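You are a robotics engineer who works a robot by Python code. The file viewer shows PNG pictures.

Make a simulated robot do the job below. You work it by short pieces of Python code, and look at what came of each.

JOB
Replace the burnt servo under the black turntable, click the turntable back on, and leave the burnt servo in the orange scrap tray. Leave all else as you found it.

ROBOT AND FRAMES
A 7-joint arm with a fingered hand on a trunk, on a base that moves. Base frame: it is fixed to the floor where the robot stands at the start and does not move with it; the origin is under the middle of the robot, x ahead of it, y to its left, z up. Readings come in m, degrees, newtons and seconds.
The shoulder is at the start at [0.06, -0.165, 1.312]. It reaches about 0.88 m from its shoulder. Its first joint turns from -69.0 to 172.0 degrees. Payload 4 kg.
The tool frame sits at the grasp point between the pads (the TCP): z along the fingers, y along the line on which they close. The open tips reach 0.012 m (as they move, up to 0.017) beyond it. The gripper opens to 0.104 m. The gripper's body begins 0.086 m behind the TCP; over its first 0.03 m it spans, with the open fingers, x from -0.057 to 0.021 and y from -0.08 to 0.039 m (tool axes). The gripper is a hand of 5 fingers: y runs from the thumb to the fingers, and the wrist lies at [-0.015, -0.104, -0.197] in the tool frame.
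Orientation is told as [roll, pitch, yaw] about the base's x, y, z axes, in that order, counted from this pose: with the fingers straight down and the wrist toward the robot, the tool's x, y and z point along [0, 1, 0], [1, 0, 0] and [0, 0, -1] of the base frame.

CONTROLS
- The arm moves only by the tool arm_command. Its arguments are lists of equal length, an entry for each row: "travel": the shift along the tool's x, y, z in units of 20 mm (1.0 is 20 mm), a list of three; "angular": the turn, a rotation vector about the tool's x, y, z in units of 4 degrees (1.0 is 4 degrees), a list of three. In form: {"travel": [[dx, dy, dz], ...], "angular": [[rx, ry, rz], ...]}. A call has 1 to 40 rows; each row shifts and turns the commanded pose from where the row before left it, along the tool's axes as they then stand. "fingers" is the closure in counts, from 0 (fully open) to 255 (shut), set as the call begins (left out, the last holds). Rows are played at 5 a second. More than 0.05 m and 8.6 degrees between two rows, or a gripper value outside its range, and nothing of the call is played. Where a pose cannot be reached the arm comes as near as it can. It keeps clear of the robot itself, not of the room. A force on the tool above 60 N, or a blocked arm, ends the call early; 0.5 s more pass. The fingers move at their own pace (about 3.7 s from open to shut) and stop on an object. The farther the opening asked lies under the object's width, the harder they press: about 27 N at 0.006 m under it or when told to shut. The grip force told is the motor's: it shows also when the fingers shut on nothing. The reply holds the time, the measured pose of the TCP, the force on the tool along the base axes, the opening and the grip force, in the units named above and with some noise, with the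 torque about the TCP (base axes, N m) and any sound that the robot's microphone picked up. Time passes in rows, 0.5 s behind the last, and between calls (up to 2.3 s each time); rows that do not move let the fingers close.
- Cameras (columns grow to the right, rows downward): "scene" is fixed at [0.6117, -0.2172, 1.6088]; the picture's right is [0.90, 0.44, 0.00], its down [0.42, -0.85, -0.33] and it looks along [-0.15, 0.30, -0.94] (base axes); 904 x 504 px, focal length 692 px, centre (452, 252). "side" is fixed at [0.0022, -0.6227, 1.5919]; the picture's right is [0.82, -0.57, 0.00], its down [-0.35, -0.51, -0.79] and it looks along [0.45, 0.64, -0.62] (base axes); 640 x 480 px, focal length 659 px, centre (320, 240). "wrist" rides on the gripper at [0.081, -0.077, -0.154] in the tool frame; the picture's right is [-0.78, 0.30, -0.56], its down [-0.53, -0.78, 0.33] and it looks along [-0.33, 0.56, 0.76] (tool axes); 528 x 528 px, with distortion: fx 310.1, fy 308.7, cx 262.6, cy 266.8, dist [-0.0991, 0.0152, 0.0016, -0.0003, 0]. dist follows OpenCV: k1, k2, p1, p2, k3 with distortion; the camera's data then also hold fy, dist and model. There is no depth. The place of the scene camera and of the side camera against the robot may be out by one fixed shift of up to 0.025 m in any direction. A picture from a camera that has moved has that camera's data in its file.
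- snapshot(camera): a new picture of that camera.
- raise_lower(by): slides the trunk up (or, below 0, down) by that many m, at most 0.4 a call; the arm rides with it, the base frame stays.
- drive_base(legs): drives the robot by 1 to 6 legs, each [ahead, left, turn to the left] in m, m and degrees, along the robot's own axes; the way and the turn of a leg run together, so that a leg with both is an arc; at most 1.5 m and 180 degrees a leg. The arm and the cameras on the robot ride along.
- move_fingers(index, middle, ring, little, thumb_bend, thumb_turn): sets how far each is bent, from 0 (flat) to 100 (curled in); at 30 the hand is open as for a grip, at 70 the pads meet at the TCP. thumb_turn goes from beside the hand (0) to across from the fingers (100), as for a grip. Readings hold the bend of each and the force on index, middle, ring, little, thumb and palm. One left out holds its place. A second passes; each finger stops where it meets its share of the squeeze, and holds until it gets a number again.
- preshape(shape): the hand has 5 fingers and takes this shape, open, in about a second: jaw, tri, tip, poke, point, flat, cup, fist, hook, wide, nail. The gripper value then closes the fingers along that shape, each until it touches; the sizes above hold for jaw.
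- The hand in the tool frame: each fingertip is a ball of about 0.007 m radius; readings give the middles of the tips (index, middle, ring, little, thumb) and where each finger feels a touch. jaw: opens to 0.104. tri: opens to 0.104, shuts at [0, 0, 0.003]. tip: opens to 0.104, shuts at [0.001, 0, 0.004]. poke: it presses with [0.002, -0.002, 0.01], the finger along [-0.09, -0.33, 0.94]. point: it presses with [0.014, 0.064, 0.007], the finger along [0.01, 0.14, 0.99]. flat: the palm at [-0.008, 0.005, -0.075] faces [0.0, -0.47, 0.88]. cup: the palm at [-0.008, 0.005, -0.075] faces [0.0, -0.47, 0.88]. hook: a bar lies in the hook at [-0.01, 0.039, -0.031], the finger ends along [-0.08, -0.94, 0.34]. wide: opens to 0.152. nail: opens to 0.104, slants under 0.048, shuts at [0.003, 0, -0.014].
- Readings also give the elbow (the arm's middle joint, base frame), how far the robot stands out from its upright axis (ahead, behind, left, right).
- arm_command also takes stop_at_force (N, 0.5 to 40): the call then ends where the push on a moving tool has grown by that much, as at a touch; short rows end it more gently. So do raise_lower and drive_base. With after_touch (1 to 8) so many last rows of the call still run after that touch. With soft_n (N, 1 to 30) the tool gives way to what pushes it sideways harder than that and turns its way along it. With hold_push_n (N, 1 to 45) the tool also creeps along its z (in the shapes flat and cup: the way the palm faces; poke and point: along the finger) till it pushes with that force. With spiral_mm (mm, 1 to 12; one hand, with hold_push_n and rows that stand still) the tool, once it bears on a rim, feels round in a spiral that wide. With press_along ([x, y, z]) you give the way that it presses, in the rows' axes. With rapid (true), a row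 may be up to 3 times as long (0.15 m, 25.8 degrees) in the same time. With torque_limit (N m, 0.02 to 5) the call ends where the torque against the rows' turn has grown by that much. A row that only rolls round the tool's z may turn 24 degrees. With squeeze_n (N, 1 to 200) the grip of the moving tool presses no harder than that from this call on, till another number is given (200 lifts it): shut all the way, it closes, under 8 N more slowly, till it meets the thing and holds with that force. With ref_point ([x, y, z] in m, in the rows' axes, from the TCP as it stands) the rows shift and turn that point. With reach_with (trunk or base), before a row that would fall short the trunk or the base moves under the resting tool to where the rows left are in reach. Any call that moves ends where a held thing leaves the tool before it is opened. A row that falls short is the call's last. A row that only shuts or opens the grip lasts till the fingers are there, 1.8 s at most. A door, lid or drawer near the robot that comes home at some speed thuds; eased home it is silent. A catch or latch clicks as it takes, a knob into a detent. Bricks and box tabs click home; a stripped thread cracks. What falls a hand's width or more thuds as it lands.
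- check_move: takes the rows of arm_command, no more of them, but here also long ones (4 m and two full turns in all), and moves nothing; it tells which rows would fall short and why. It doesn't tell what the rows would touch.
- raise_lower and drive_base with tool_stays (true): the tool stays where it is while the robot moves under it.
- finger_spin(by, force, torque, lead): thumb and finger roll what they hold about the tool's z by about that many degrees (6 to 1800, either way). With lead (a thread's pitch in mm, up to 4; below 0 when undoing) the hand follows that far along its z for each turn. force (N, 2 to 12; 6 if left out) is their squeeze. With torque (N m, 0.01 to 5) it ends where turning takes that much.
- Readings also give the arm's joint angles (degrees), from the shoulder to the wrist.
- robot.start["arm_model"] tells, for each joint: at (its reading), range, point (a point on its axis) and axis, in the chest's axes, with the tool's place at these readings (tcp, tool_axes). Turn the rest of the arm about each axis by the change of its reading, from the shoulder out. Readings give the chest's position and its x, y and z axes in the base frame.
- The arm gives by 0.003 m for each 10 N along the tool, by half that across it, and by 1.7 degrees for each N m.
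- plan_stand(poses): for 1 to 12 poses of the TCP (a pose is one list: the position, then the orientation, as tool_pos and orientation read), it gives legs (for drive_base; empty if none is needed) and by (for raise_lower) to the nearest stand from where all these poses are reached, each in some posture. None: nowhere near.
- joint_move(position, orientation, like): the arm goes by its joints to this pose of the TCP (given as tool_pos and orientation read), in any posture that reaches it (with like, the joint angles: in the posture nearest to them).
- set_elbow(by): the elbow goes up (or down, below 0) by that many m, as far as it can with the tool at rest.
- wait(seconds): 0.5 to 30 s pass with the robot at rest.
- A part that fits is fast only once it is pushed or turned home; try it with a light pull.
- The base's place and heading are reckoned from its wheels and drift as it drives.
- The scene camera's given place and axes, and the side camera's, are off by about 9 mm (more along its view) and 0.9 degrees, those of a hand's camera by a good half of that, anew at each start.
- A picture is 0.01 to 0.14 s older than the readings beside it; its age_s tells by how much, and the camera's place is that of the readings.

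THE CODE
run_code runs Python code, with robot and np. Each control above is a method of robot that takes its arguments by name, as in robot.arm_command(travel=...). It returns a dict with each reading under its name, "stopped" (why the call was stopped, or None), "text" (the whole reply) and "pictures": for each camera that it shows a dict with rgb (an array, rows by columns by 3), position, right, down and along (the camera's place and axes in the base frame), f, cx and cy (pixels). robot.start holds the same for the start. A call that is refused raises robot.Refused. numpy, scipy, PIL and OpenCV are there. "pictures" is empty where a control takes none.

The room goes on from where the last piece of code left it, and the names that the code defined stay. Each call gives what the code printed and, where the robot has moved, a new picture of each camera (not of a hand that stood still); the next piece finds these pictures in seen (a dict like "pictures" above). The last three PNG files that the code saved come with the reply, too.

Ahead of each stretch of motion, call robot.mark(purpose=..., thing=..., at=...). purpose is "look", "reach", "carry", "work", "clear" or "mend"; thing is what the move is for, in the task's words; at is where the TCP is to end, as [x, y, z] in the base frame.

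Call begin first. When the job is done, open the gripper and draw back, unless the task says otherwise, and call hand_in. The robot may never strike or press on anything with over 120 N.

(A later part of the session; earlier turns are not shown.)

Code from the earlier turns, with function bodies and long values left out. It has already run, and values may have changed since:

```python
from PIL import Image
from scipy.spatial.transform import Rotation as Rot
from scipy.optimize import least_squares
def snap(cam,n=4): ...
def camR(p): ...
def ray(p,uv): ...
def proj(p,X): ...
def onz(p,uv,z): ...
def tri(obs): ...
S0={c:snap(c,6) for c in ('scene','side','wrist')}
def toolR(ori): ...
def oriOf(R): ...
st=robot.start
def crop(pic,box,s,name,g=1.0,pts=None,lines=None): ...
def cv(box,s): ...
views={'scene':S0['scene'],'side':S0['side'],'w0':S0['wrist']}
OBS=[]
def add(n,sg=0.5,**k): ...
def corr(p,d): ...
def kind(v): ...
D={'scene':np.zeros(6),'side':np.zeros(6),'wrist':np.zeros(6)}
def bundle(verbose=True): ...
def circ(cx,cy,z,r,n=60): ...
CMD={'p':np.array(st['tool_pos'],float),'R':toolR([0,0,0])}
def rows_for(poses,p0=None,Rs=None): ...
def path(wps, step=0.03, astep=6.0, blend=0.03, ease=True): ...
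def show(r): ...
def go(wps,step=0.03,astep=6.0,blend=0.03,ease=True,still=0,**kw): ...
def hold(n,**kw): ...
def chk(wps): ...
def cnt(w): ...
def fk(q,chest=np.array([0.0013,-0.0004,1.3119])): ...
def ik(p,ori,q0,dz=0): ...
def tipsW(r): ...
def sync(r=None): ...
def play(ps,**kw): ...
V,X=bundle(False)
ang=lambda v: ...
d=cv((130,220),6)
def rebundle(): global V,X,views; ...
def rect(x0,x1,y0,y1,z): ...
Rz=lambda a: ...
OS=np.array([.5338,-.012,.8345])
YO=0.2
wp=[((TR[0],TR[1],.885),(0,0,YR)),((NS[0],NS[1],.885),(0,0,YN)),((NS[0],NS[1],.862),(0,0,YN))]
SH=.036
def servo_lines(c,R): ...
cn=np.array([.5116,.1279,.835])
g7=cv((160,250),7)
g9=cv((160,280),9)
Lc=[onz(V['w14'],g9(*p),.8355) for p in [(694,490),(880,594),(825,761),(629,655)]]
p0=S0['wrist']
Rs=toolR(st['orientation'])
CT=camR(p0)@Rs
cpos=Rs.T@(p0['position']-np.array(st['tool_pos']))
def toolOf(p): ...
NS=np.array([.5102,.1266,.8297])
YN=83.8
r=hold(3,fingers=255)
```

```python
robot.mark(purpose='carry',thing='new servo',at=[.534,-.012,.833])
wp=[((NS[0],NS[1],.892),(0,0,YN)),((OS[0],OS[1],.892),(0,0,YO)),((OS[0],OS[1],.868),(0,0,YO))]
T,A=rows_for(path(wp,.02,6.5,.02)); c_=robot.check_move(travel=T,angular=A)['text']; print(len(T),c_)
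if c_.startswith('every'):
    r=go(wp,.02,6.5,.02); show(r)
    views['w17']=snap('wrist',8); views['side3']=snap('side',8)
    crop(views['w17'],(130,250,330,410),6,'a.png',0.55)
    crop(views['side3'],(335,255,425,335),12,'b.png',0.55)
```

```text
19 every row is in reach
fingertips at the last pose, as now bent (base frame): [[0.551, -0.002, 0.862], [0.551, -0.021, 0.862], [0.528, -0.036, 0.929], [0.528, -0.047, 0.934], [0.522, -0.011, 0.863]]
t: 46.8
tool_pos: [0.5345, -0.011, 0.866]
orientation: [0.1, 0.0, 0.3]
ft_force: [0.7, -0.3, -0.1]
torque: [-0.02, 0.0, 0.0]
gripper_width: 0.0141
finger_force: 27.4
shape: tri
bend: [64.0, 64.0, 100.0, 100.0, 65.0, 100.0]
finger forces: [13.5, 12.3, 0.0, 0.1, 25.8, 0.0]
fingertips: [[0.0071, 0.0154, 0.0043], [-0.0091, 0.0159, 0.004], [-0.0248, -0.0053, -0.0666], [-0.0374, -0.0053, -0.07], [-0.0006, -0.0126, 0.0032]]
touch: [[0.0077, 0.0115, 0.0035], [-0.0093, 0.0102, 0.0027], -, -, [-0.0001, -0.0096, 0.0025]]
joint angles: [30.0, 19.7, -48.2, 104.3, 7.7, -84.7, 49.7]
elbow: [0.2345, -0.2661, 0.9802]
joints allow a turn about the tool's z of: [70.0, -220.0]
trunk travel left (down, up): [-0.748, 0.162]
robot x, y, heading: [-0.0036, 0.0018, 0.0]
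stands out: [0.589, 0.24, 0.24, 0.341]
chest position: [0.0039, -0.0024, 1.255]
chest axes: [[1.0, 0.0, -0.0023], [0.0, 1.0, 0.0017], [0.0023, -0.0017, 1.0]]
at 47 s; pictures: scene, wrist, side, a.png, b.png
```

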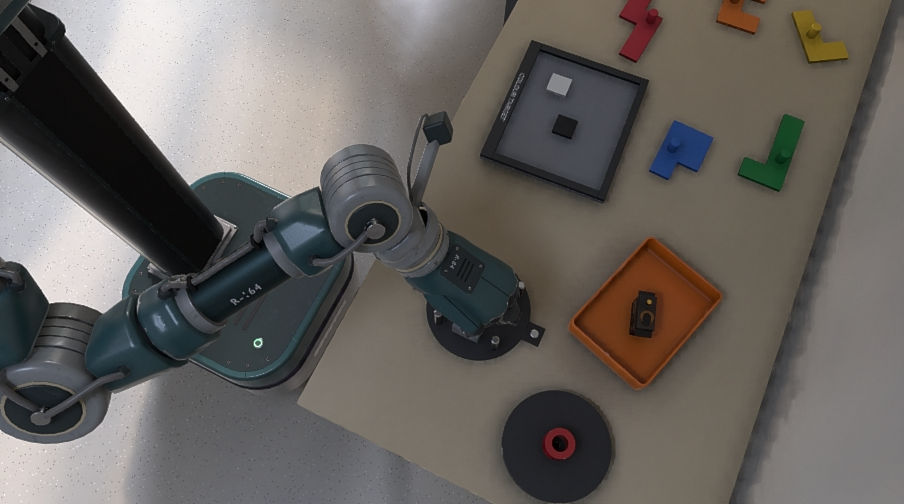

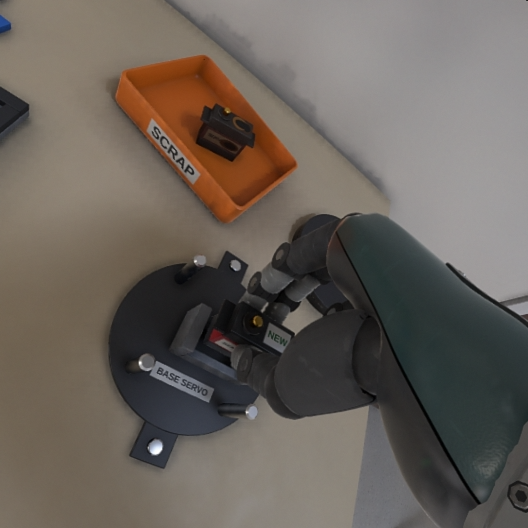

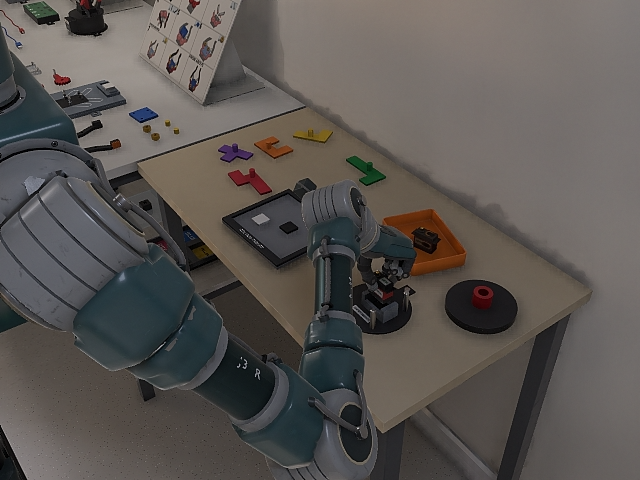

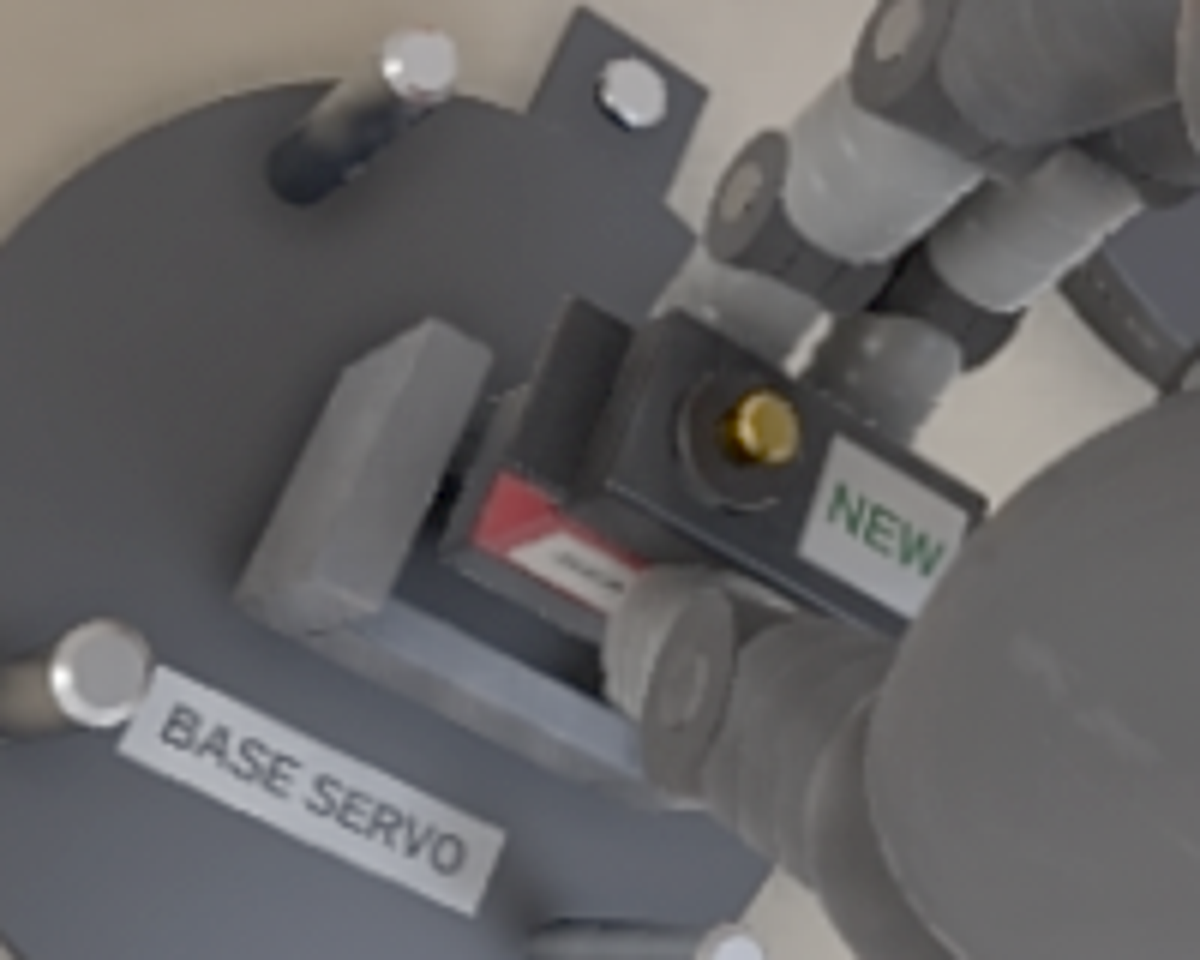

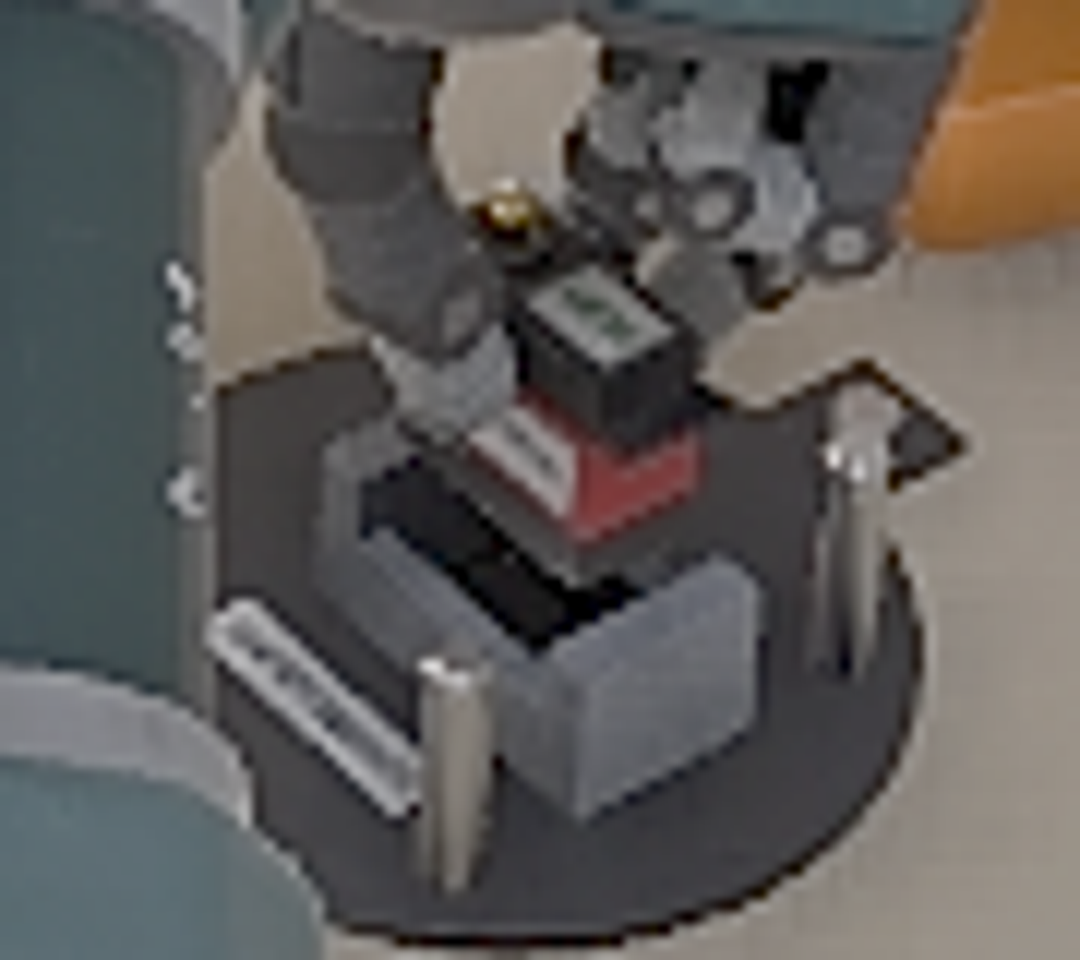

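```python
def tile(keys,box,s,name,g=.5):
    ims=[]
    for k in keys:
        crop(views[k],box,s,'_t.jpg' if False else '/tmp/_t.bmp',g); ims.append(np.array(Image.open('/tmp/_t.bmp')))
    Image.fromarray(np.vstack(ims) if ims[0].shape[1]>700 else np.hstack(ims)).save(name)
crop(views['w15'],(195,290,305,372),12,'a.png',.5)
crop(views['w17'],(195,290,305,372),12,'b.png',.5)
crop(views['w11'],(130,220,330,480),5,'c.png',.55)
```

```text
at 47 s; pictures: a.png, b.png, c.png
```

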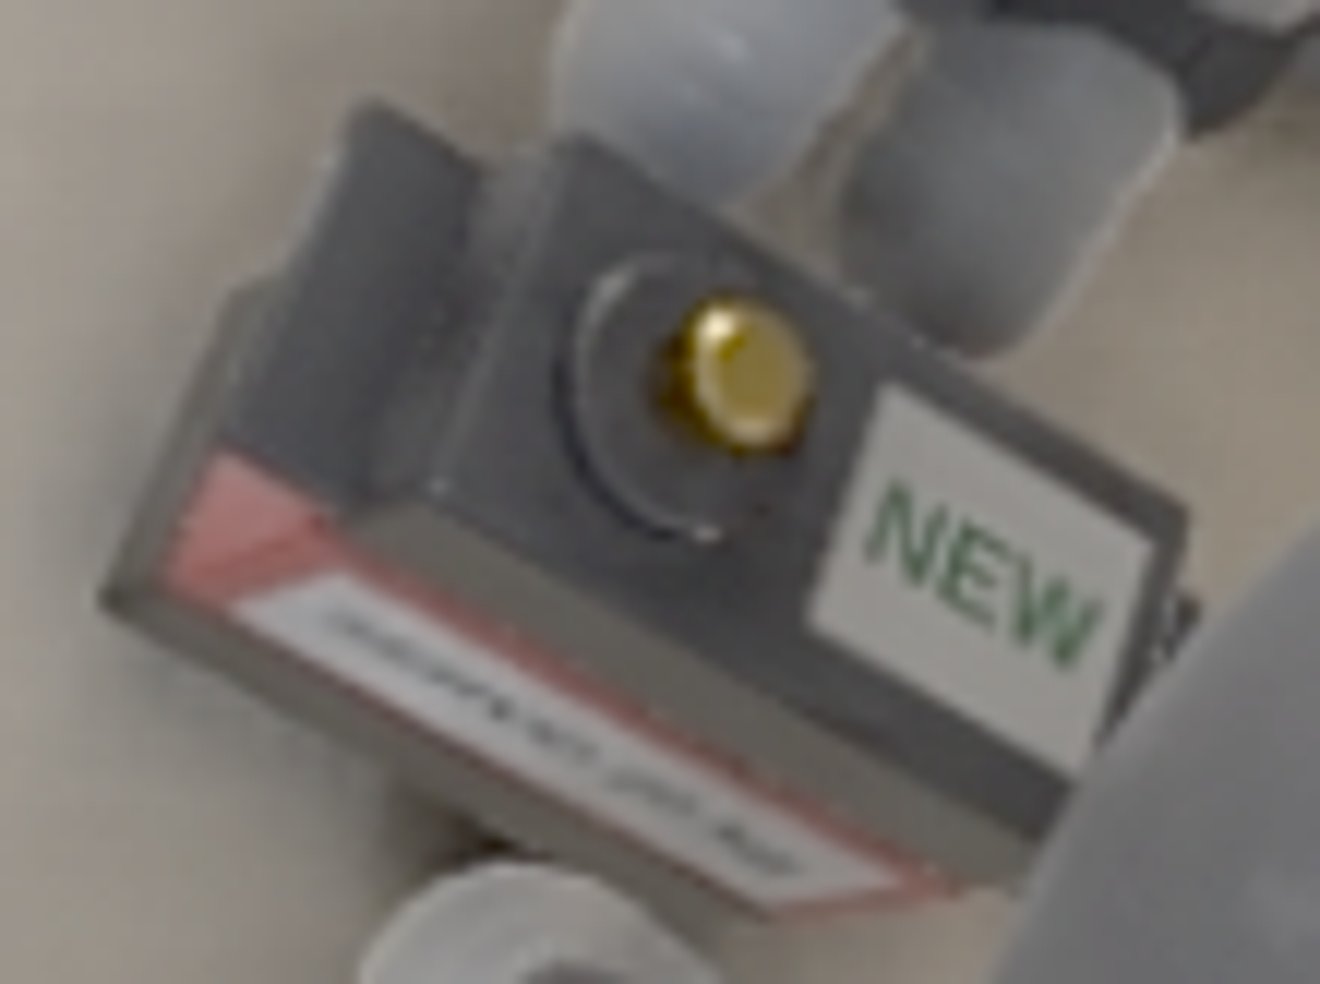

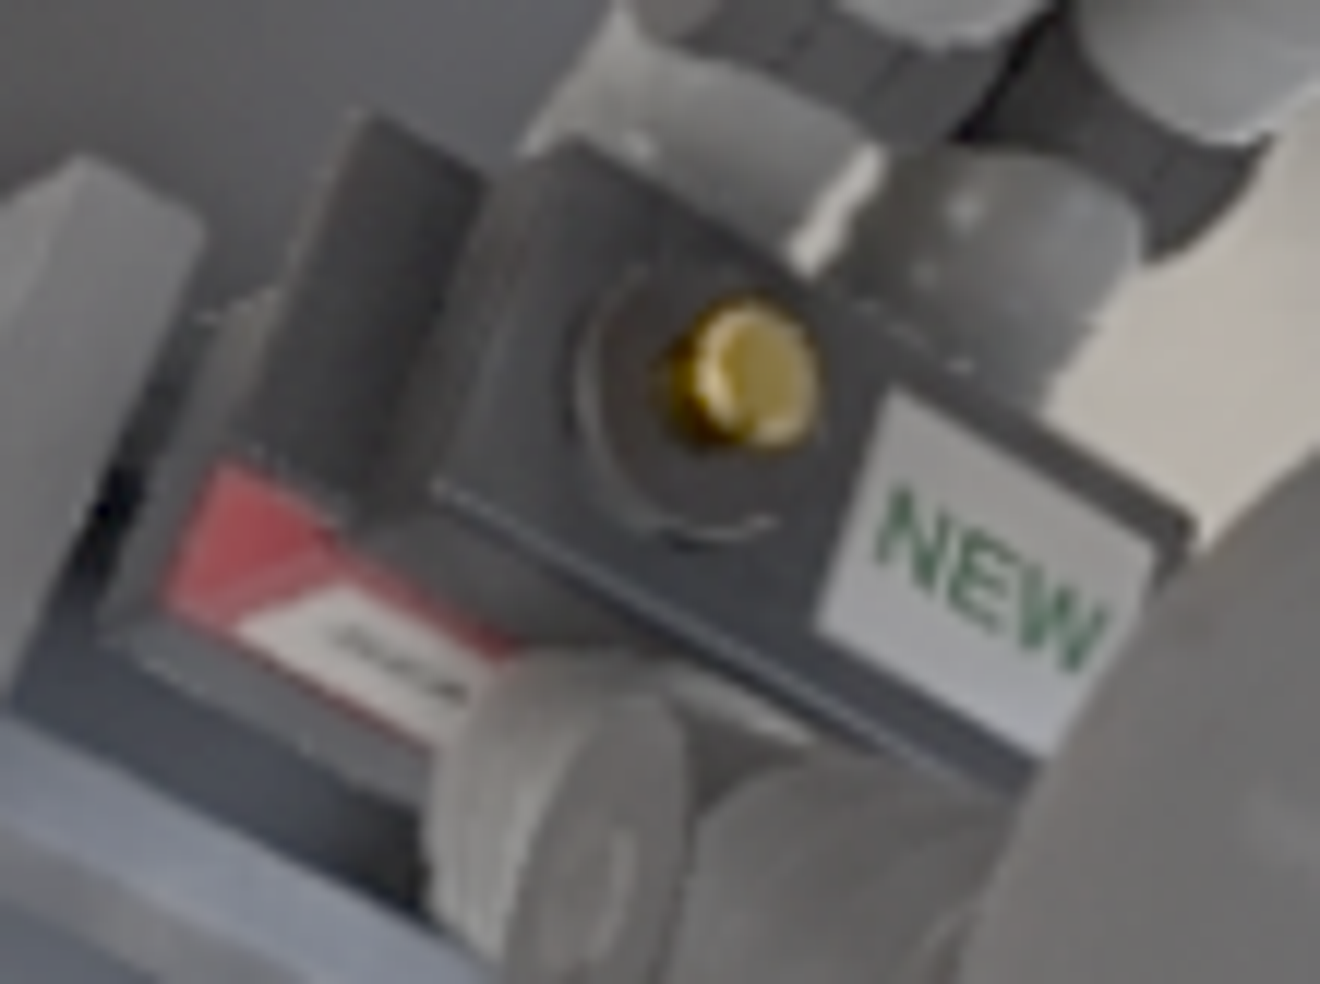

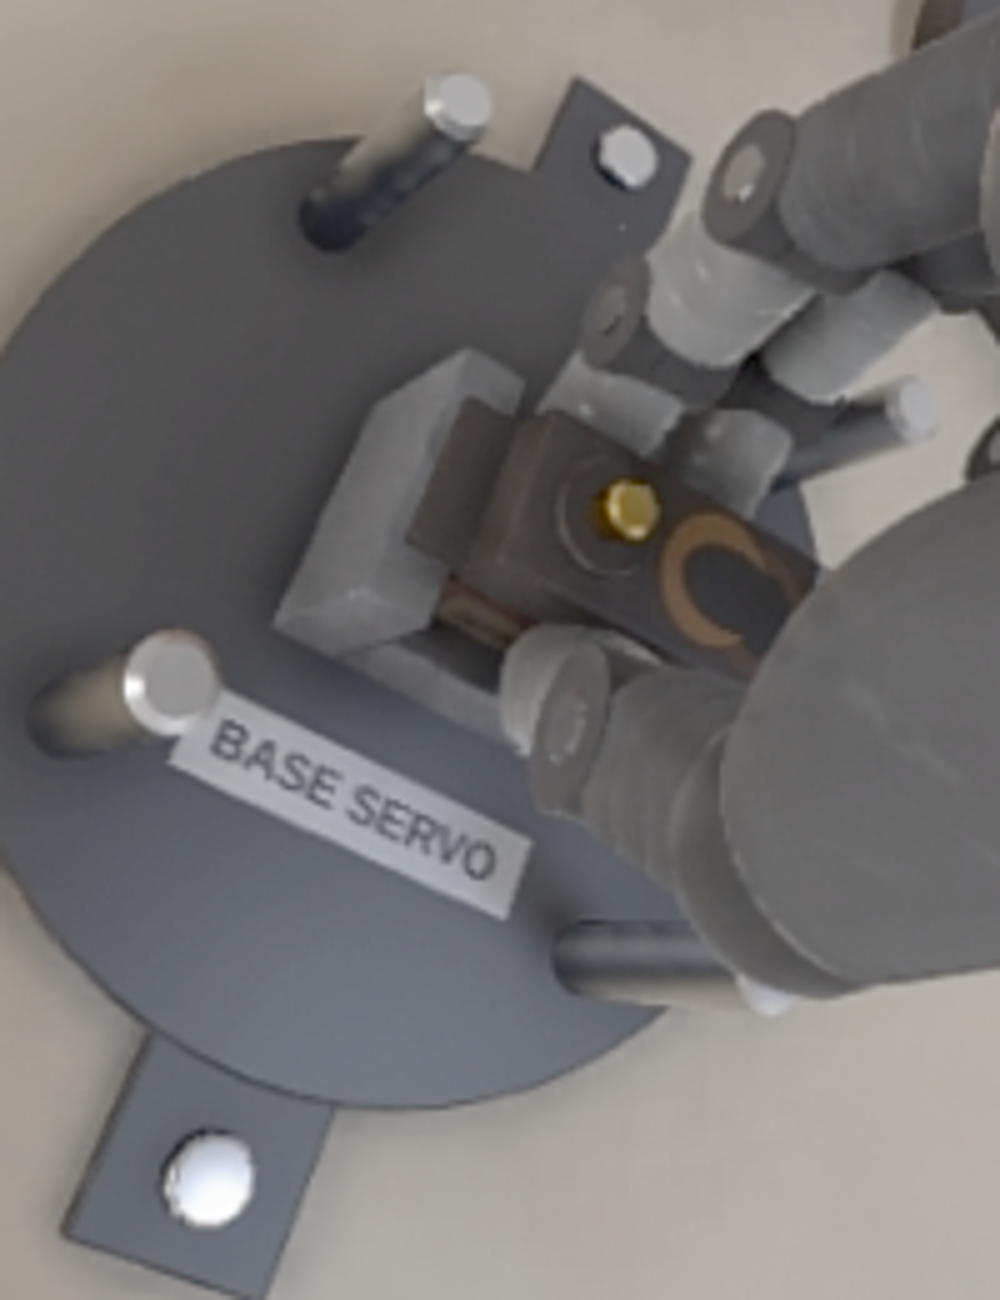

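```python
m=cv((130,220),5); n6=cv((130,250),6); q12=cv((195,290),12)
add('pA',w11=m(173,683),w17=n6(101,672),w12=n6(61,708))
add('pB',w11=m(460,103),w17=n6(422,64),w12=n6(362,138))
add('pC',w11=m(912,409))
add('boltR',w11=m(629,155),w17=n6(634,91),w12=n6(576,146))
add('boltL',w11=m(209,1179)); add('ospl',w11=m(633,509))
add('s1',w9=d(92,922),w11=m(168,763),w17=n6(116,750),w12=n6(79,777))
add('s2',w9=d(447,1093),w11=m(507,920),w17=n6(475,916),w12=n6(418,930))
add('s3',w9=d(479,1006),w11=m(534,840),w17=n6(506,830),w12=n6(450,849))
add('h3',w9=d(408,498),w11=m(468,346),w17=n6(433,316),w12=n6(376,369))
add('h4',w9=d(468,538),w11=m(525,383),w17=n6(493,355),w12=n6(434,404))
add('h5',w9=d(207,781),w11=m(273,623),w17=n6(235,601),w12=n6(192,638))
add('spl',w14=g9(586,494),w15=q12(749,370))
add('L1',w14=g9(694,490),w15=q12(890,380)); add('L2',w14=g9(880,594),w15=q12(1155,545)); add('L3',w14=g9(825,761)); add('L4',w14=g9(629,655),w15=q12(803,623))
rebundle()
print({k:((v[:3]*1000).round(1),np.degrees(v[3:]).round(2)) for k,v in D.items()})
for n in ['pA','pB','pC','pD','ospl','h3','h4','h5','s1','s2','s3','spl','L1','L2','L3','L4']: print(n,X[n].round(4),{v:(proj(V[v],X[n])-uv).round(1).tolist() for n_,v,uv,sg in OBS if n_==n})
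for k in ('w9','w11','w12','w17','w14','w15'): print(k,((V[k]['position']-corr(views[k],D['wrist'])['position'])*1000).round(1))
# servo model in its own frame, from the upright view
yawN=180+np.mean([ang(X['L2']-X['L1']),ang(X['L3']-X['L4']),ang((X['L2']+X['L3'])/2-X['spl'])]); RN=Rz(yawN)
ztop=X['L1'][2]-.0002
cN=X['spl']-RN@[.0102,0,0]; cN[2]=ztop; print(yawN,cN)
def onplane(p,uv,c,nrm,dist):
    o,dd=ray(p,uv); return o+dd*(dist-(o-c)@nrm)/(dd@nrm)
p15=V['w15']; ey=RN[:,1]
pairs=[((749,370),(757,373),'z',X['spl'][2]),((890,380),(898,387),'z',ztop),((803,623),(813,630),'z',ztop),((1155,545),(1160,552),'z',ztop),((580,130),(582,135),'z',ztop),
 ((368,97),(368,108),'z',ztop-.0085),((98,603),(98,632),'y',.01),((225,609),(232,630),'y',.01),((333,568),(341,585),'y',.01),((160,580),(162,603),'y',.01)]
M=[];U=[]
for u0,u1,t,val in pairs:
    Pw=onz(p15,q12(*u0),val) if t=='z' else onplane(p15,q12(*u0),cN,ey,val)
    M.append(RN.T@(Pw-cN));U.append(q12(*u1))
M=np.array(M);U=np.array(U);print((M*1000).round(1))
b4=cv((335,255),12)
def fitservo(p,U,extra=()):
    def f(x):
        R=Rot.from_rotvec(x[3:]).as_matrix()@Rz(90.3)
        r=list(((proj(p,M@R.T+x[:3])-U)/.25).ravel())
        for pp,mm,uv in extra: r+=list((proj(pp,R@mm+x[:3])-uv)/.4)
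        return np.r_[r,x[3:]/np.radians([1,5,2])]
    s=least_squares(f,[.534,-.012,.873,0,0,0],x_scale=.01); return s.x,s.fun
for ex in ((),[(V['side'],M[0],np.array(b4(510,198)))]):
    x,fu=fitservo(V['w17'],U,ex); Rsv=Rot.from_rotvec(x[3:]).as_matrix()@Rz(90.3)
    print(x[:3].round(4),np.degrees(x[3:]).round(2),'bottom',(x[:3]+Rsv@[0,0,-.036]).round(4),np.abs(fu).max().round(1))
cO=X['ospl']-Rz(90.3)@M[0]; print('old',cO.round(4),'posts mid',np.mean([X[n] for n in ['pA','pB','pC','pD']],0))
```

```text
{'scene': (array([-5.1, -8.6, 11.6]), array([ 0.35, -0.02,  0.23])), 'side': (array([-8. ,  3.5,  0.3]), array([ 0.13, -0.12,  0.69])), 'wrist': (array([ 5.1, -4.9, 10. ]), array([-0.25, -0.27, -0.05]))}
pA [0.4987 0.0334 0.8413] {'scene': [0.1, -0.3], 'side': [0.4, -0.7], 'w9': [-0.1, 0.2], 'w11': [-0.2, -0.0], 'w17': [0.6, -0.1], 'w12': [-0.0, 0.2]}
pB [0.5693 0.0338 0.8414] {'scene': [0.2, 0.3], 'side': [0.5, -0.5], 'w6': [0.2, -0.3], 'w9': [0.1, -0.1], 'w11': [-0.3, 0.5], 'w17': [-0.0, 0.5], 'w12': [0.0, -0.2]}
pC [ 0.5697 -0.0369  0.8415] {'scene': [-0.2, -0.2], 'side': [0.0, -0.1], 'w6': [0.0, 0.2], 'w9': [0.0, -0.4], 'w11': [-0.1, 0.2]}
pD [ 0.4989 -0.0373  0.8415] {'scene': [0.1, -0.1], 'side': [0.1, 0.4]}
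ospl [ 0.5345 -0.0013  0.8471] {'scene': [0.2, -0.3], 'side': [0.0, 0.3], 'w9': [0.2, 0.1], 'w11': [-0.1, -0.1]}
h3 [0.5506 0.0169 0.8285] {'w9': [-0.2, -0.0], 'w11': [0.0, 0.1], 'w17': [0.1, -0.0], 'w12': [0.0, -0.0]}
h4 [0.5502 0.0086 0.8288] {'w9': [-0.2, -0.3], 'w11': [0.0, 0.2], 'w17': [0.2, -0.0], 'w12': [-0.0, 0.1]}
h5 [0.5199 0.0156 0.7985] {'w9': [0.3, -0.0], 'w11': [0.1, 0.1], 'w17': [-0.3, 0.1], 'w12': [-0.1, -0.2]}
s1 [0.4989 0.0212 0.8038] {'w9': [-0.2, 0.5], 'w11': [0.1, -0.0], 'w17': [0.0, -0.3], 'w12': [0.1, -0.1]}
s2 [ 0.499  -0.0244  0.8055] {'w9': [-0.1, -0.0], 'w11': [0.0, -0.0], 'w17': [-0.1, -0.1], 'w12': [0.2, 0.2]}
s3 [ 0.5093 -0.0244  0.8049] {'w9': [-0.0, 0.4], 'w11': [-0.0, -0.4], 'w17': [0.0, -0.1], 'w12': [0.0, 0.2]}
spl [0.502  0.1294 0.8422] {'scene': [0.0, 0.2], 'side': [0.3, -0.0], 'w0': [0.0, -0.7], 'w1': [0.1, 0.2], 'w2': [-0.2, 0.1], 'w4': [-0.3, -0.2], 'w14': [0.1, -0.3], 'w15': [-0.1, 0.3]}
L1 [0.5127 0.1348 0.836 ] {'w4': [0.4, 0.2], 'scene': [-0.0, 0.5], 'side': [0.1, -0.5], 'w14': [0.0, -0.3], 'w15': [-0.4, -0.2]}
L2 [0.5299 0.1328 0.8359] {'w4': [-0.3, 0.5], 'scene': [-0.6, 0.1], 'side': [-0.0, 0.1], 'w9': [-0.2, -0.8], 'w14': [0.1, 0.2], 'w15': [-0.0, 0.1]}
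L3 [0.5286 0.12   0.8358] {'w4': [-0.0, -0.3], 'scene': [-0.0, -0.5], 'side': [-0.2, 0.3], 'w9': [0.4, 0.2], 'w14': [0.2, -0.1]}
L4 [0.5113 0.1218 0.8359] {'w4': [-0.4, -0.4], 'scene': [0.4, 0.0], 'side': [0.1, -0.2], 'w14': [0.1, -0.0], 'w15': [-0.1, 0.5]}
w9 [0.  0.6 0.8]
w11 [-0.5  0.2 -0.7]
w12 [-0.1 -0.3  0.2]
w17 [ 0.4 -0.8  0. ]
w14 [0.2 0.6 0.4]
w15 [-0.5 -2.5 -1.7]
173.55321565150513 [0.51217048 0.1282585  0.83577459]
[[ 10.2  -0.2   6.4]
 [ -0.2  -6.7   0. ]
 [  0.1   6.2   0. ]
 [-17.2  -6.6   0. ]
 [ 19.3  -9.3   0. ]
 [ 26.4  -9.4  -8.5]
 [ 20.1  10.  -33.9]
 [ 16.9  10.  -25.3]
 [ 17.3  10.  -12.9]
 [ 20.2  10.  -26.1]]
[ 0.534  -0.0109  0.8752] [-0.19  1.72  0.08] bottom [ 0.533  -0.011   0.8392] 1.1
[ 0.5342 -0.011   0.8748] [-0.12  1.84  0.06] bottom [ 0.533  -0.0111  0.8388] 1.1
old [ 0.5344 -0.0115  0.8407] posts mid [ 0.53413506 -0.0017735   0.84143462]
at 47 s; pictures: none, as the robot has not moved
```

```python
IN=np.array([OS[0]+.0005,OS[1]-.0008,.8337]); OI=(0.1,-1.8,YO)
robot.mark(purpose='carry',thing='new servo',at=IN.tolist())
Ri=toolR(OI)
ps=[(np.array([IN[0],IN[1],z]),Ri) for z in np.arange(.865,.8275,-.0025)]
r=play(ps,stop_at_force=4); show(r)
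views['w18']=snap('wrist',6); views['side4']=snap('side',6)
crop(views['w18'],(130,220,330,480),5,'a.png',0.55)
crop(views['side4'],(335,255,425,335),12,'b.png',0.55)
```

```text
t: 49.2
tool_pos: [0.5359, -0.0111, 0.85]
orientation: [0.2, -2.0, 0.3]
ft_force: [0.5, 0.1, -0.2]
torque: [0.0, -0.02, -0.01]
gripper_width: 0.0141
finger_force: 27.4
shape: tri
bend: [64.0, 65.0, 100.0, 100.0, 65.0, 100.0]
finger forces: [13.7, 12.4, 0.0, 0.1, 26.0, 0.0]
fingertips: [[0.0075, 0.015, 0.0027], [-0.0094, 0.0155, 0.0029], [-0.0248, -0.0053, -0.0666], [-0.0374, -0.0053, -0.07], [-0.0008, -0.0139, 0.0031]]
touch: [[0.0085, 0.0111, 0.0028], [-0.0088, 0.0112, 0.0032], -, -, [0.0001, -0.0087, 0.0027]]
joint angles: [28.0, 20.1, -48.9, 103.2, 4.7, -80.5, 50.7]
elbow: [0.2245, -0.2681, 0.9714]
joints allow a turn about the tool's z of: [80.0, -220.0]
trunk travel left (down, up): [-0.749, 0.161]
robot x, y, heading: [-0.0036, 0.0018, 0.0]
stands out: [0.59, 0.24, 0.24, 0.343]
chest position: [0.0038, -0.0023, 1.255]
chest axes: [[1.0, 0.0, -0.0022], [0.0, 1.0, 0.0016], [0.0022, -0.0016, 1.0]]
stopped in row 10: the force on the tool changed by as much as was asked; the commanded pose now lies on the row's line, as far along as the tool got
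at 49 s; pictures: scene, wrist, side, a.png, b.png
```

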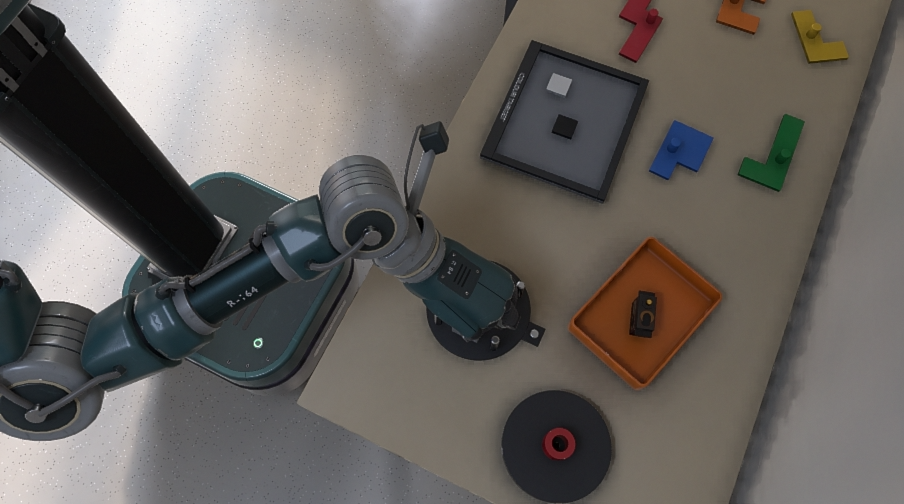

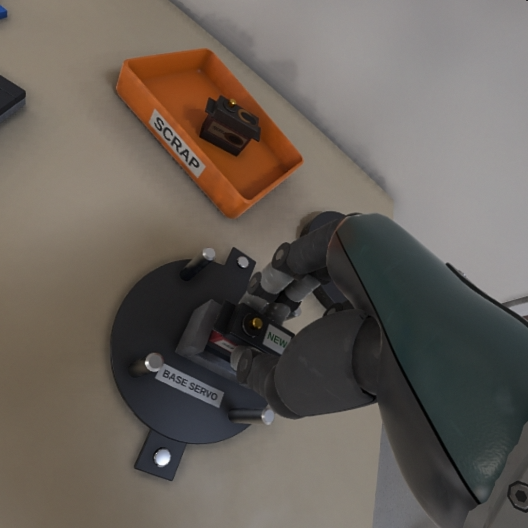

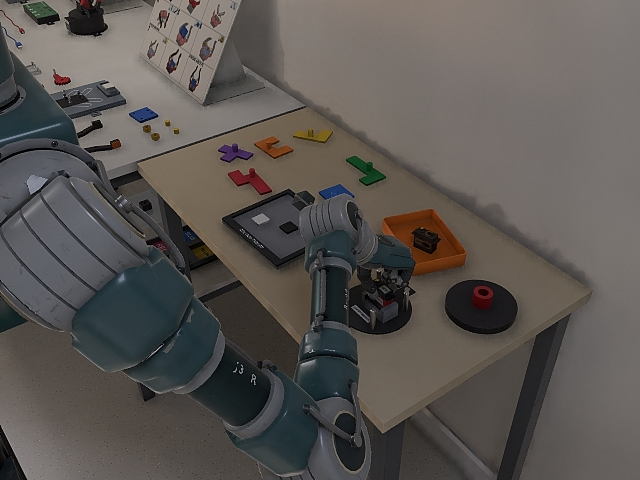

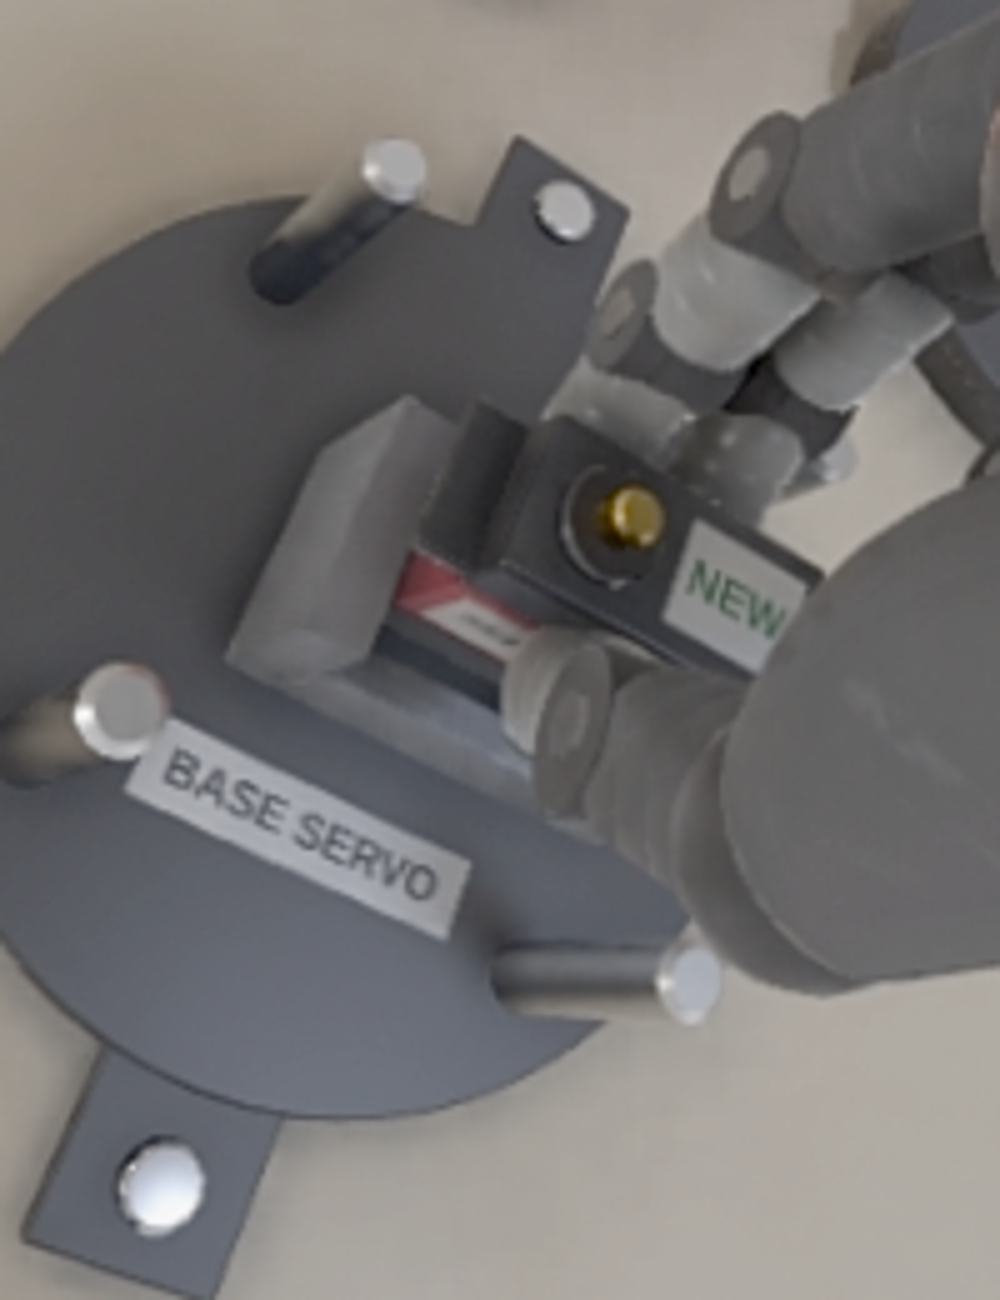

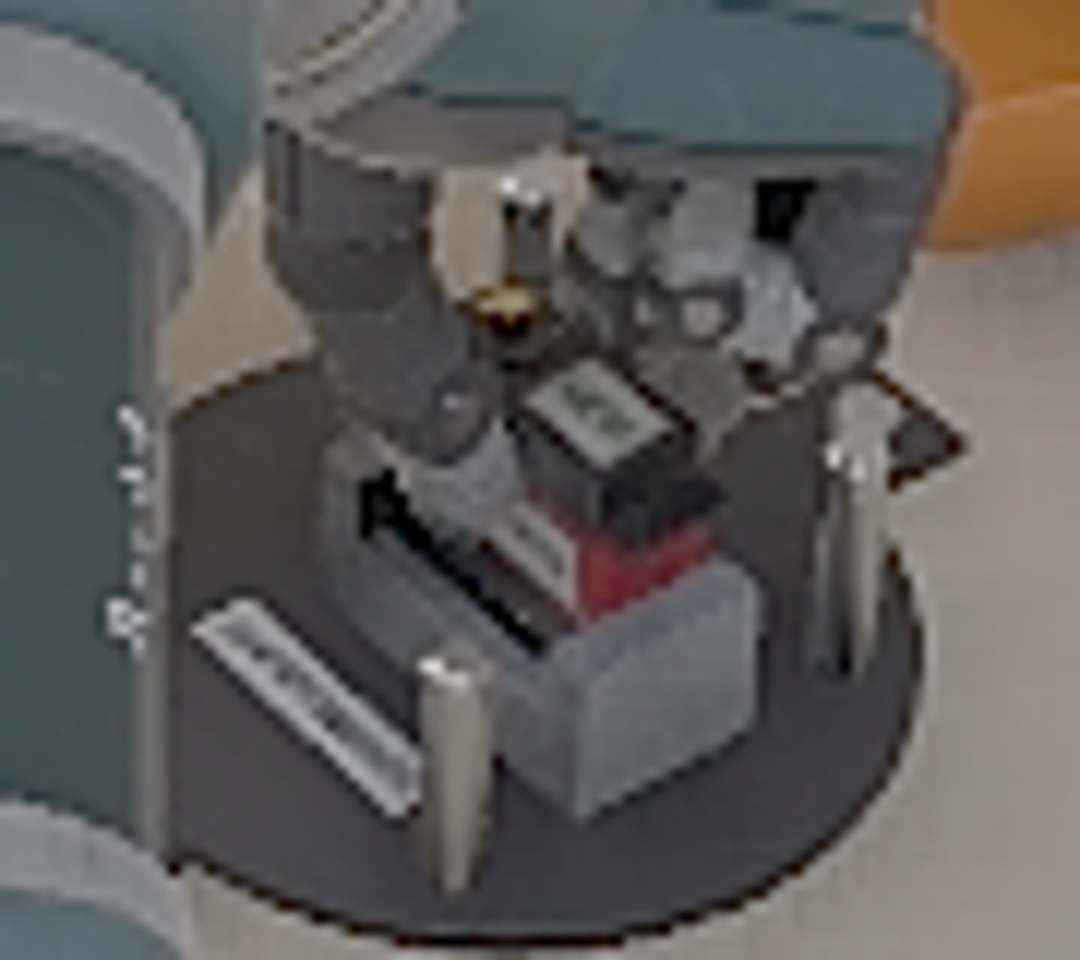

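```python
def campose(k,obs):
    p=corr(views[k],D['wrist'])
    def f(x):
        q=corr(p,x); return np.r_[np.ravel([(proj(q,X[n])-uv)/.3 for n,uv in obs.items()]),x[:3]/.0015,x[3:]/np.radians(.12)]
    s=least_squares(f,np.zeros(6),x_scale=.01); V[k]=corr(p,s.x)
    print(k,'cam shift',((V[k]['position']-p['position'])*1000).round(1),np.degrees(s.x[3:]).round(2),np.abs(s.fun).max().round(1)); return V[k]
campose('w18',dict(pA=m(122,711),pB=m(396,169),pD=m(694,981),boltR=m(566,208),boltL=m(162,1184),s1=m(122,791),s2=m(447,942),s3=m(473,862),h3=m(407,394),h5=m(226,657)))
crop(views['w18'],(195,290,305,372),12,'a.png',.5)
```

```text
w18 cam shift [ 0.5 -0.3 -1.9] [-0.02  0.03  0.07] 2.8
at 49 s; pictures: a.png
```

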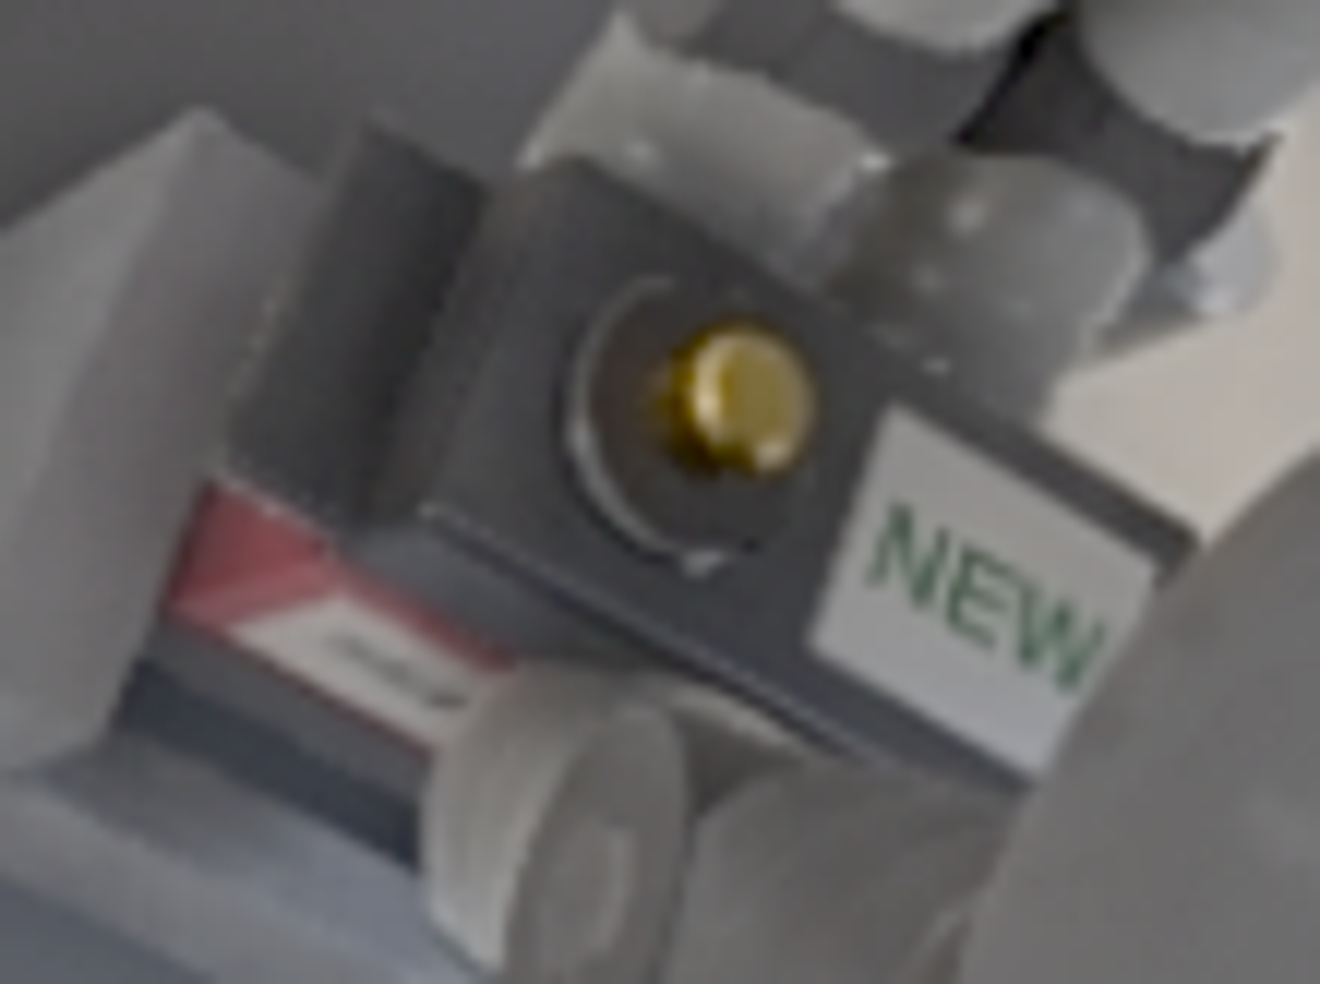

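```python
def fitservo(p,Ud,extra=()):
    idx=list(Ud); U=np.array([Ud[i] for i in idx])
    def f(x):
        R=Rot.from_rotvec(x[3:]).as_matrix()@Rz(90.3)
        r=list(((proj(p,M[idx]@R.T+x[:3])-U)/.25).ravel())
        for pp,mm,uv in extra: r+=list((proj(pp,R@mm+x[:3])-uv)/.4)
        return np.r_[r,x[3:]/np.radians([1,5,2])]
    s=least_squares(f,[.534,-.012,.86,0,0,0],x_scale=.01); x=s.x
    Rsv=Rot.from_rotvec(x[3:]).as_matrix()@Rz(90.3)
    print(x[:3].round(4),np.degrees(x[3:]).round(2),'bottom',(x[:3]+Rsv@[0,0,-.036]).round(4),np.abs(s.fun).max().round(1))
    return x,Rsv
Ud={0:q12(752,398),1:q12(896,406),2:q12(806,650),3:q12(1160,566),4:q12(580,155),5:q12(371,116),7:q12(228,629),8:q12(338,593)}
fitservo(V['w18'],Ud)
x,Rsv=fitservo(V['w18'],Ud,[(V['side'],M[0],np.array(b4(508,296))),(V['side'],M[1],np.array(b4(594,356))),(V['side'],M[2],np.array(b4(522,402))),(V['side'],M[3],np.array(b4(675,420)))])
# long wall: inner top edge on the thumb side, from two views
for k,pts in (('w12',[n6(335,630),n6(580,760)]),('w17',[n6(390,596),n6(610,713)])):
    print(k,[onz(V[k],p,.8195).round(4) for p in pts])
crop(dict(V['side'],rgb=views['side4']['rgb']),(355,270,415,330),18,'b.png',0.55,lines=[proj(V['side'],l) for l in servo_lines(x[:3],Rsv)])
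```

```text
[ 0.5349 -0.0119  0.8561] [ 0.27 -2.9   0.23] bottom [ 0.5368 -0.0117  0.8202] 1.1
[ 0.5351 -0.0121  0.8558] [ 0.29 -2.85  0.26] bottom [ 0.5369 -0.0119  0.8198] 1.3
w12 [array([0.5234, 0.0053, 0.8195]), array([ 0.5229, -0.0301,  0.8195])]
w17 [array([0.5232, 0.0051, 0.8195]), array([ 0.5232, -0.0249,  0.8195])]
at 49 s; pictures: b.png
```

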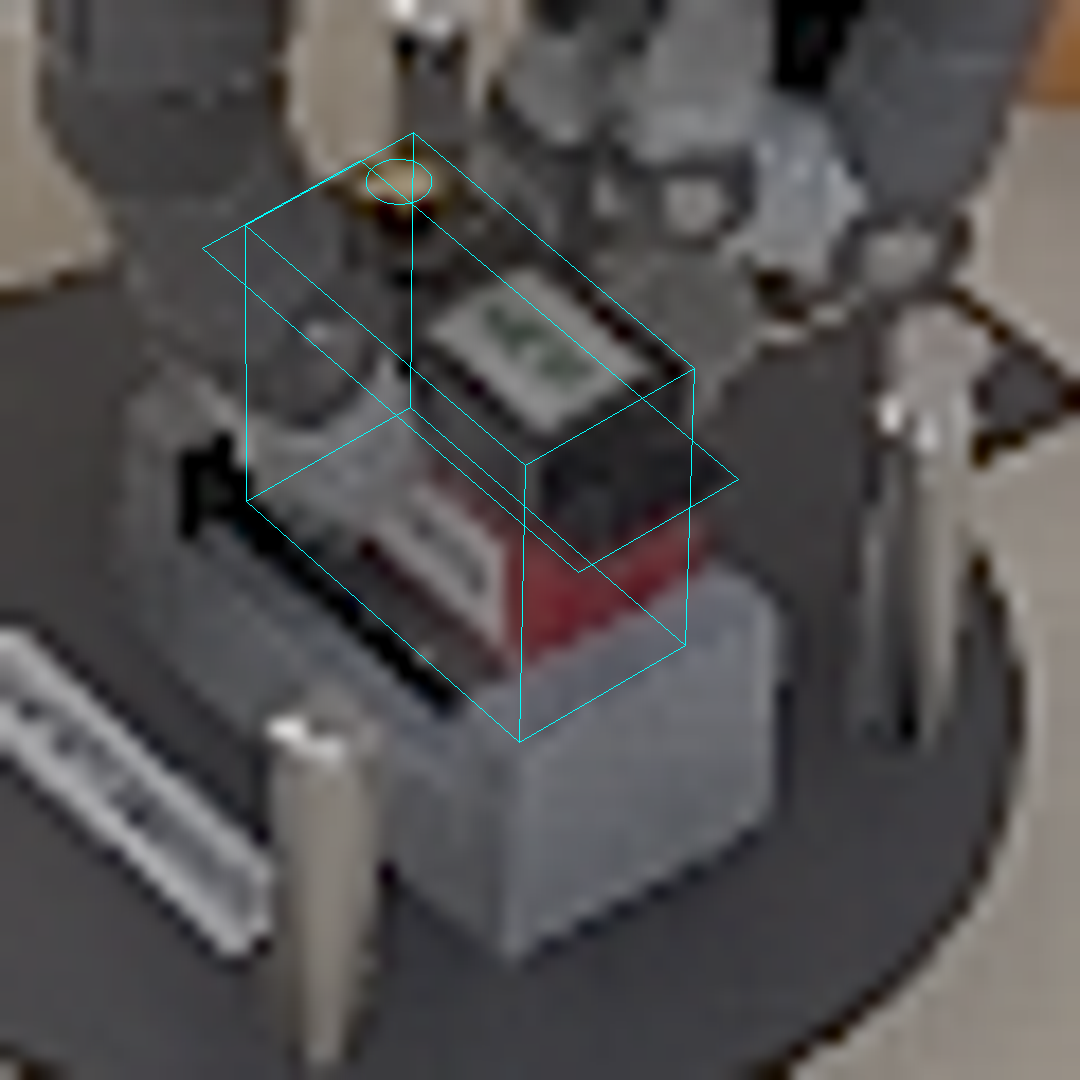

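```python
CMD['p']=np.array([IN[0],IN[1],.849]); CMD['R']=Ri.copy()
IN2=IN+[-.0013,0,0]; OI2=(0,1.0,YO); Ri2=toolR(OI2)
robot.mark(purpose='carry',thing='new servo',at=IN2.tolist())
ps=[(np.array([IN[0]-.0004,IN[1],.8505]),toolR((0,-.8,YO))),(np.array([IN2[0],IN2[1],.8505]),Ri2),(np.array([IN2[0],IN2[1],.8495]),Ri2)]
ps+=[(np.array([IN2[0],IN2[1],z]),Ri2) for z in np.arange(.848,.8255,-.002)]
r=play(ps,stop_at_force=5); show(r)
views['w19']=snap('wrist',6); views['side5']=snap('side',6)
crop(views['w19'],(130,220,330,480),5,'a.png',0.55)
crop(views['w19'],(195,290,305,372),12,'b.png',.5)
crop(views['side5'],(335,255,425,335),12,'c.png',0.55)
```

```text
t: 52.7
tool_pos: [0.5338, -0.0107, 0.8325]
orientation: [-0.1, 0.8, -0.1]
ft_force: [1.8, 2.2, 1.3]
torque: [0.0, -0.05, 0.0]
gripper_width: 0.0147
finger_force: 26.9
shape: tri
bend: [65.0, 65.0, 100.0, 100.0, 65.0, 100.0]
finger forces: [13.9, 12.9, 0.0, 0.1, 25.2, 0.0]
fingertips: [[0.0075, 0.015, 0.0027], [-0.0094, 0.0155, 0.0029], [-0.0248, -0.0053, -0.0666], [-0.0374, -0.0053, -0.07], [-0.0008, -0.0139, 0.0031]]
touch: [[0.0081, 0.011, 0.0026], [-0.0085, 0.0114, 0.0034], -, -, [0.0001, -0.0093, 0.0029]]
joint angles: [27.9, 19.1, -48.6, 100.4, 5.9, -80.6, 50.1]
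elbow: [0.2245, -0.262, 0.9723]
joints allow a turn about the tool's z of: [80.0, -210.0]
trunk travel left (down, up): [-0.749, 0.161]
robot x, y, heading: [-0.0036, 0.0018, 0.0]
stands out: [0.589, 0.24, 0.24, 0.337]
chest position: [0.0038, -0.002, 1.255]
chest axes: [[1.0, 0.0, -0.0023], [0.0, 1.0, 0.0013], [0.0023, -0.0013, 1.0]]
stopped in row 15: the force on the tool changed by as much as was asked; the commanded pose now lies on the row's line, as far along as the tool got
at 53 s; pictures: scene, wrist, side, a.png, b.png, c.png
```

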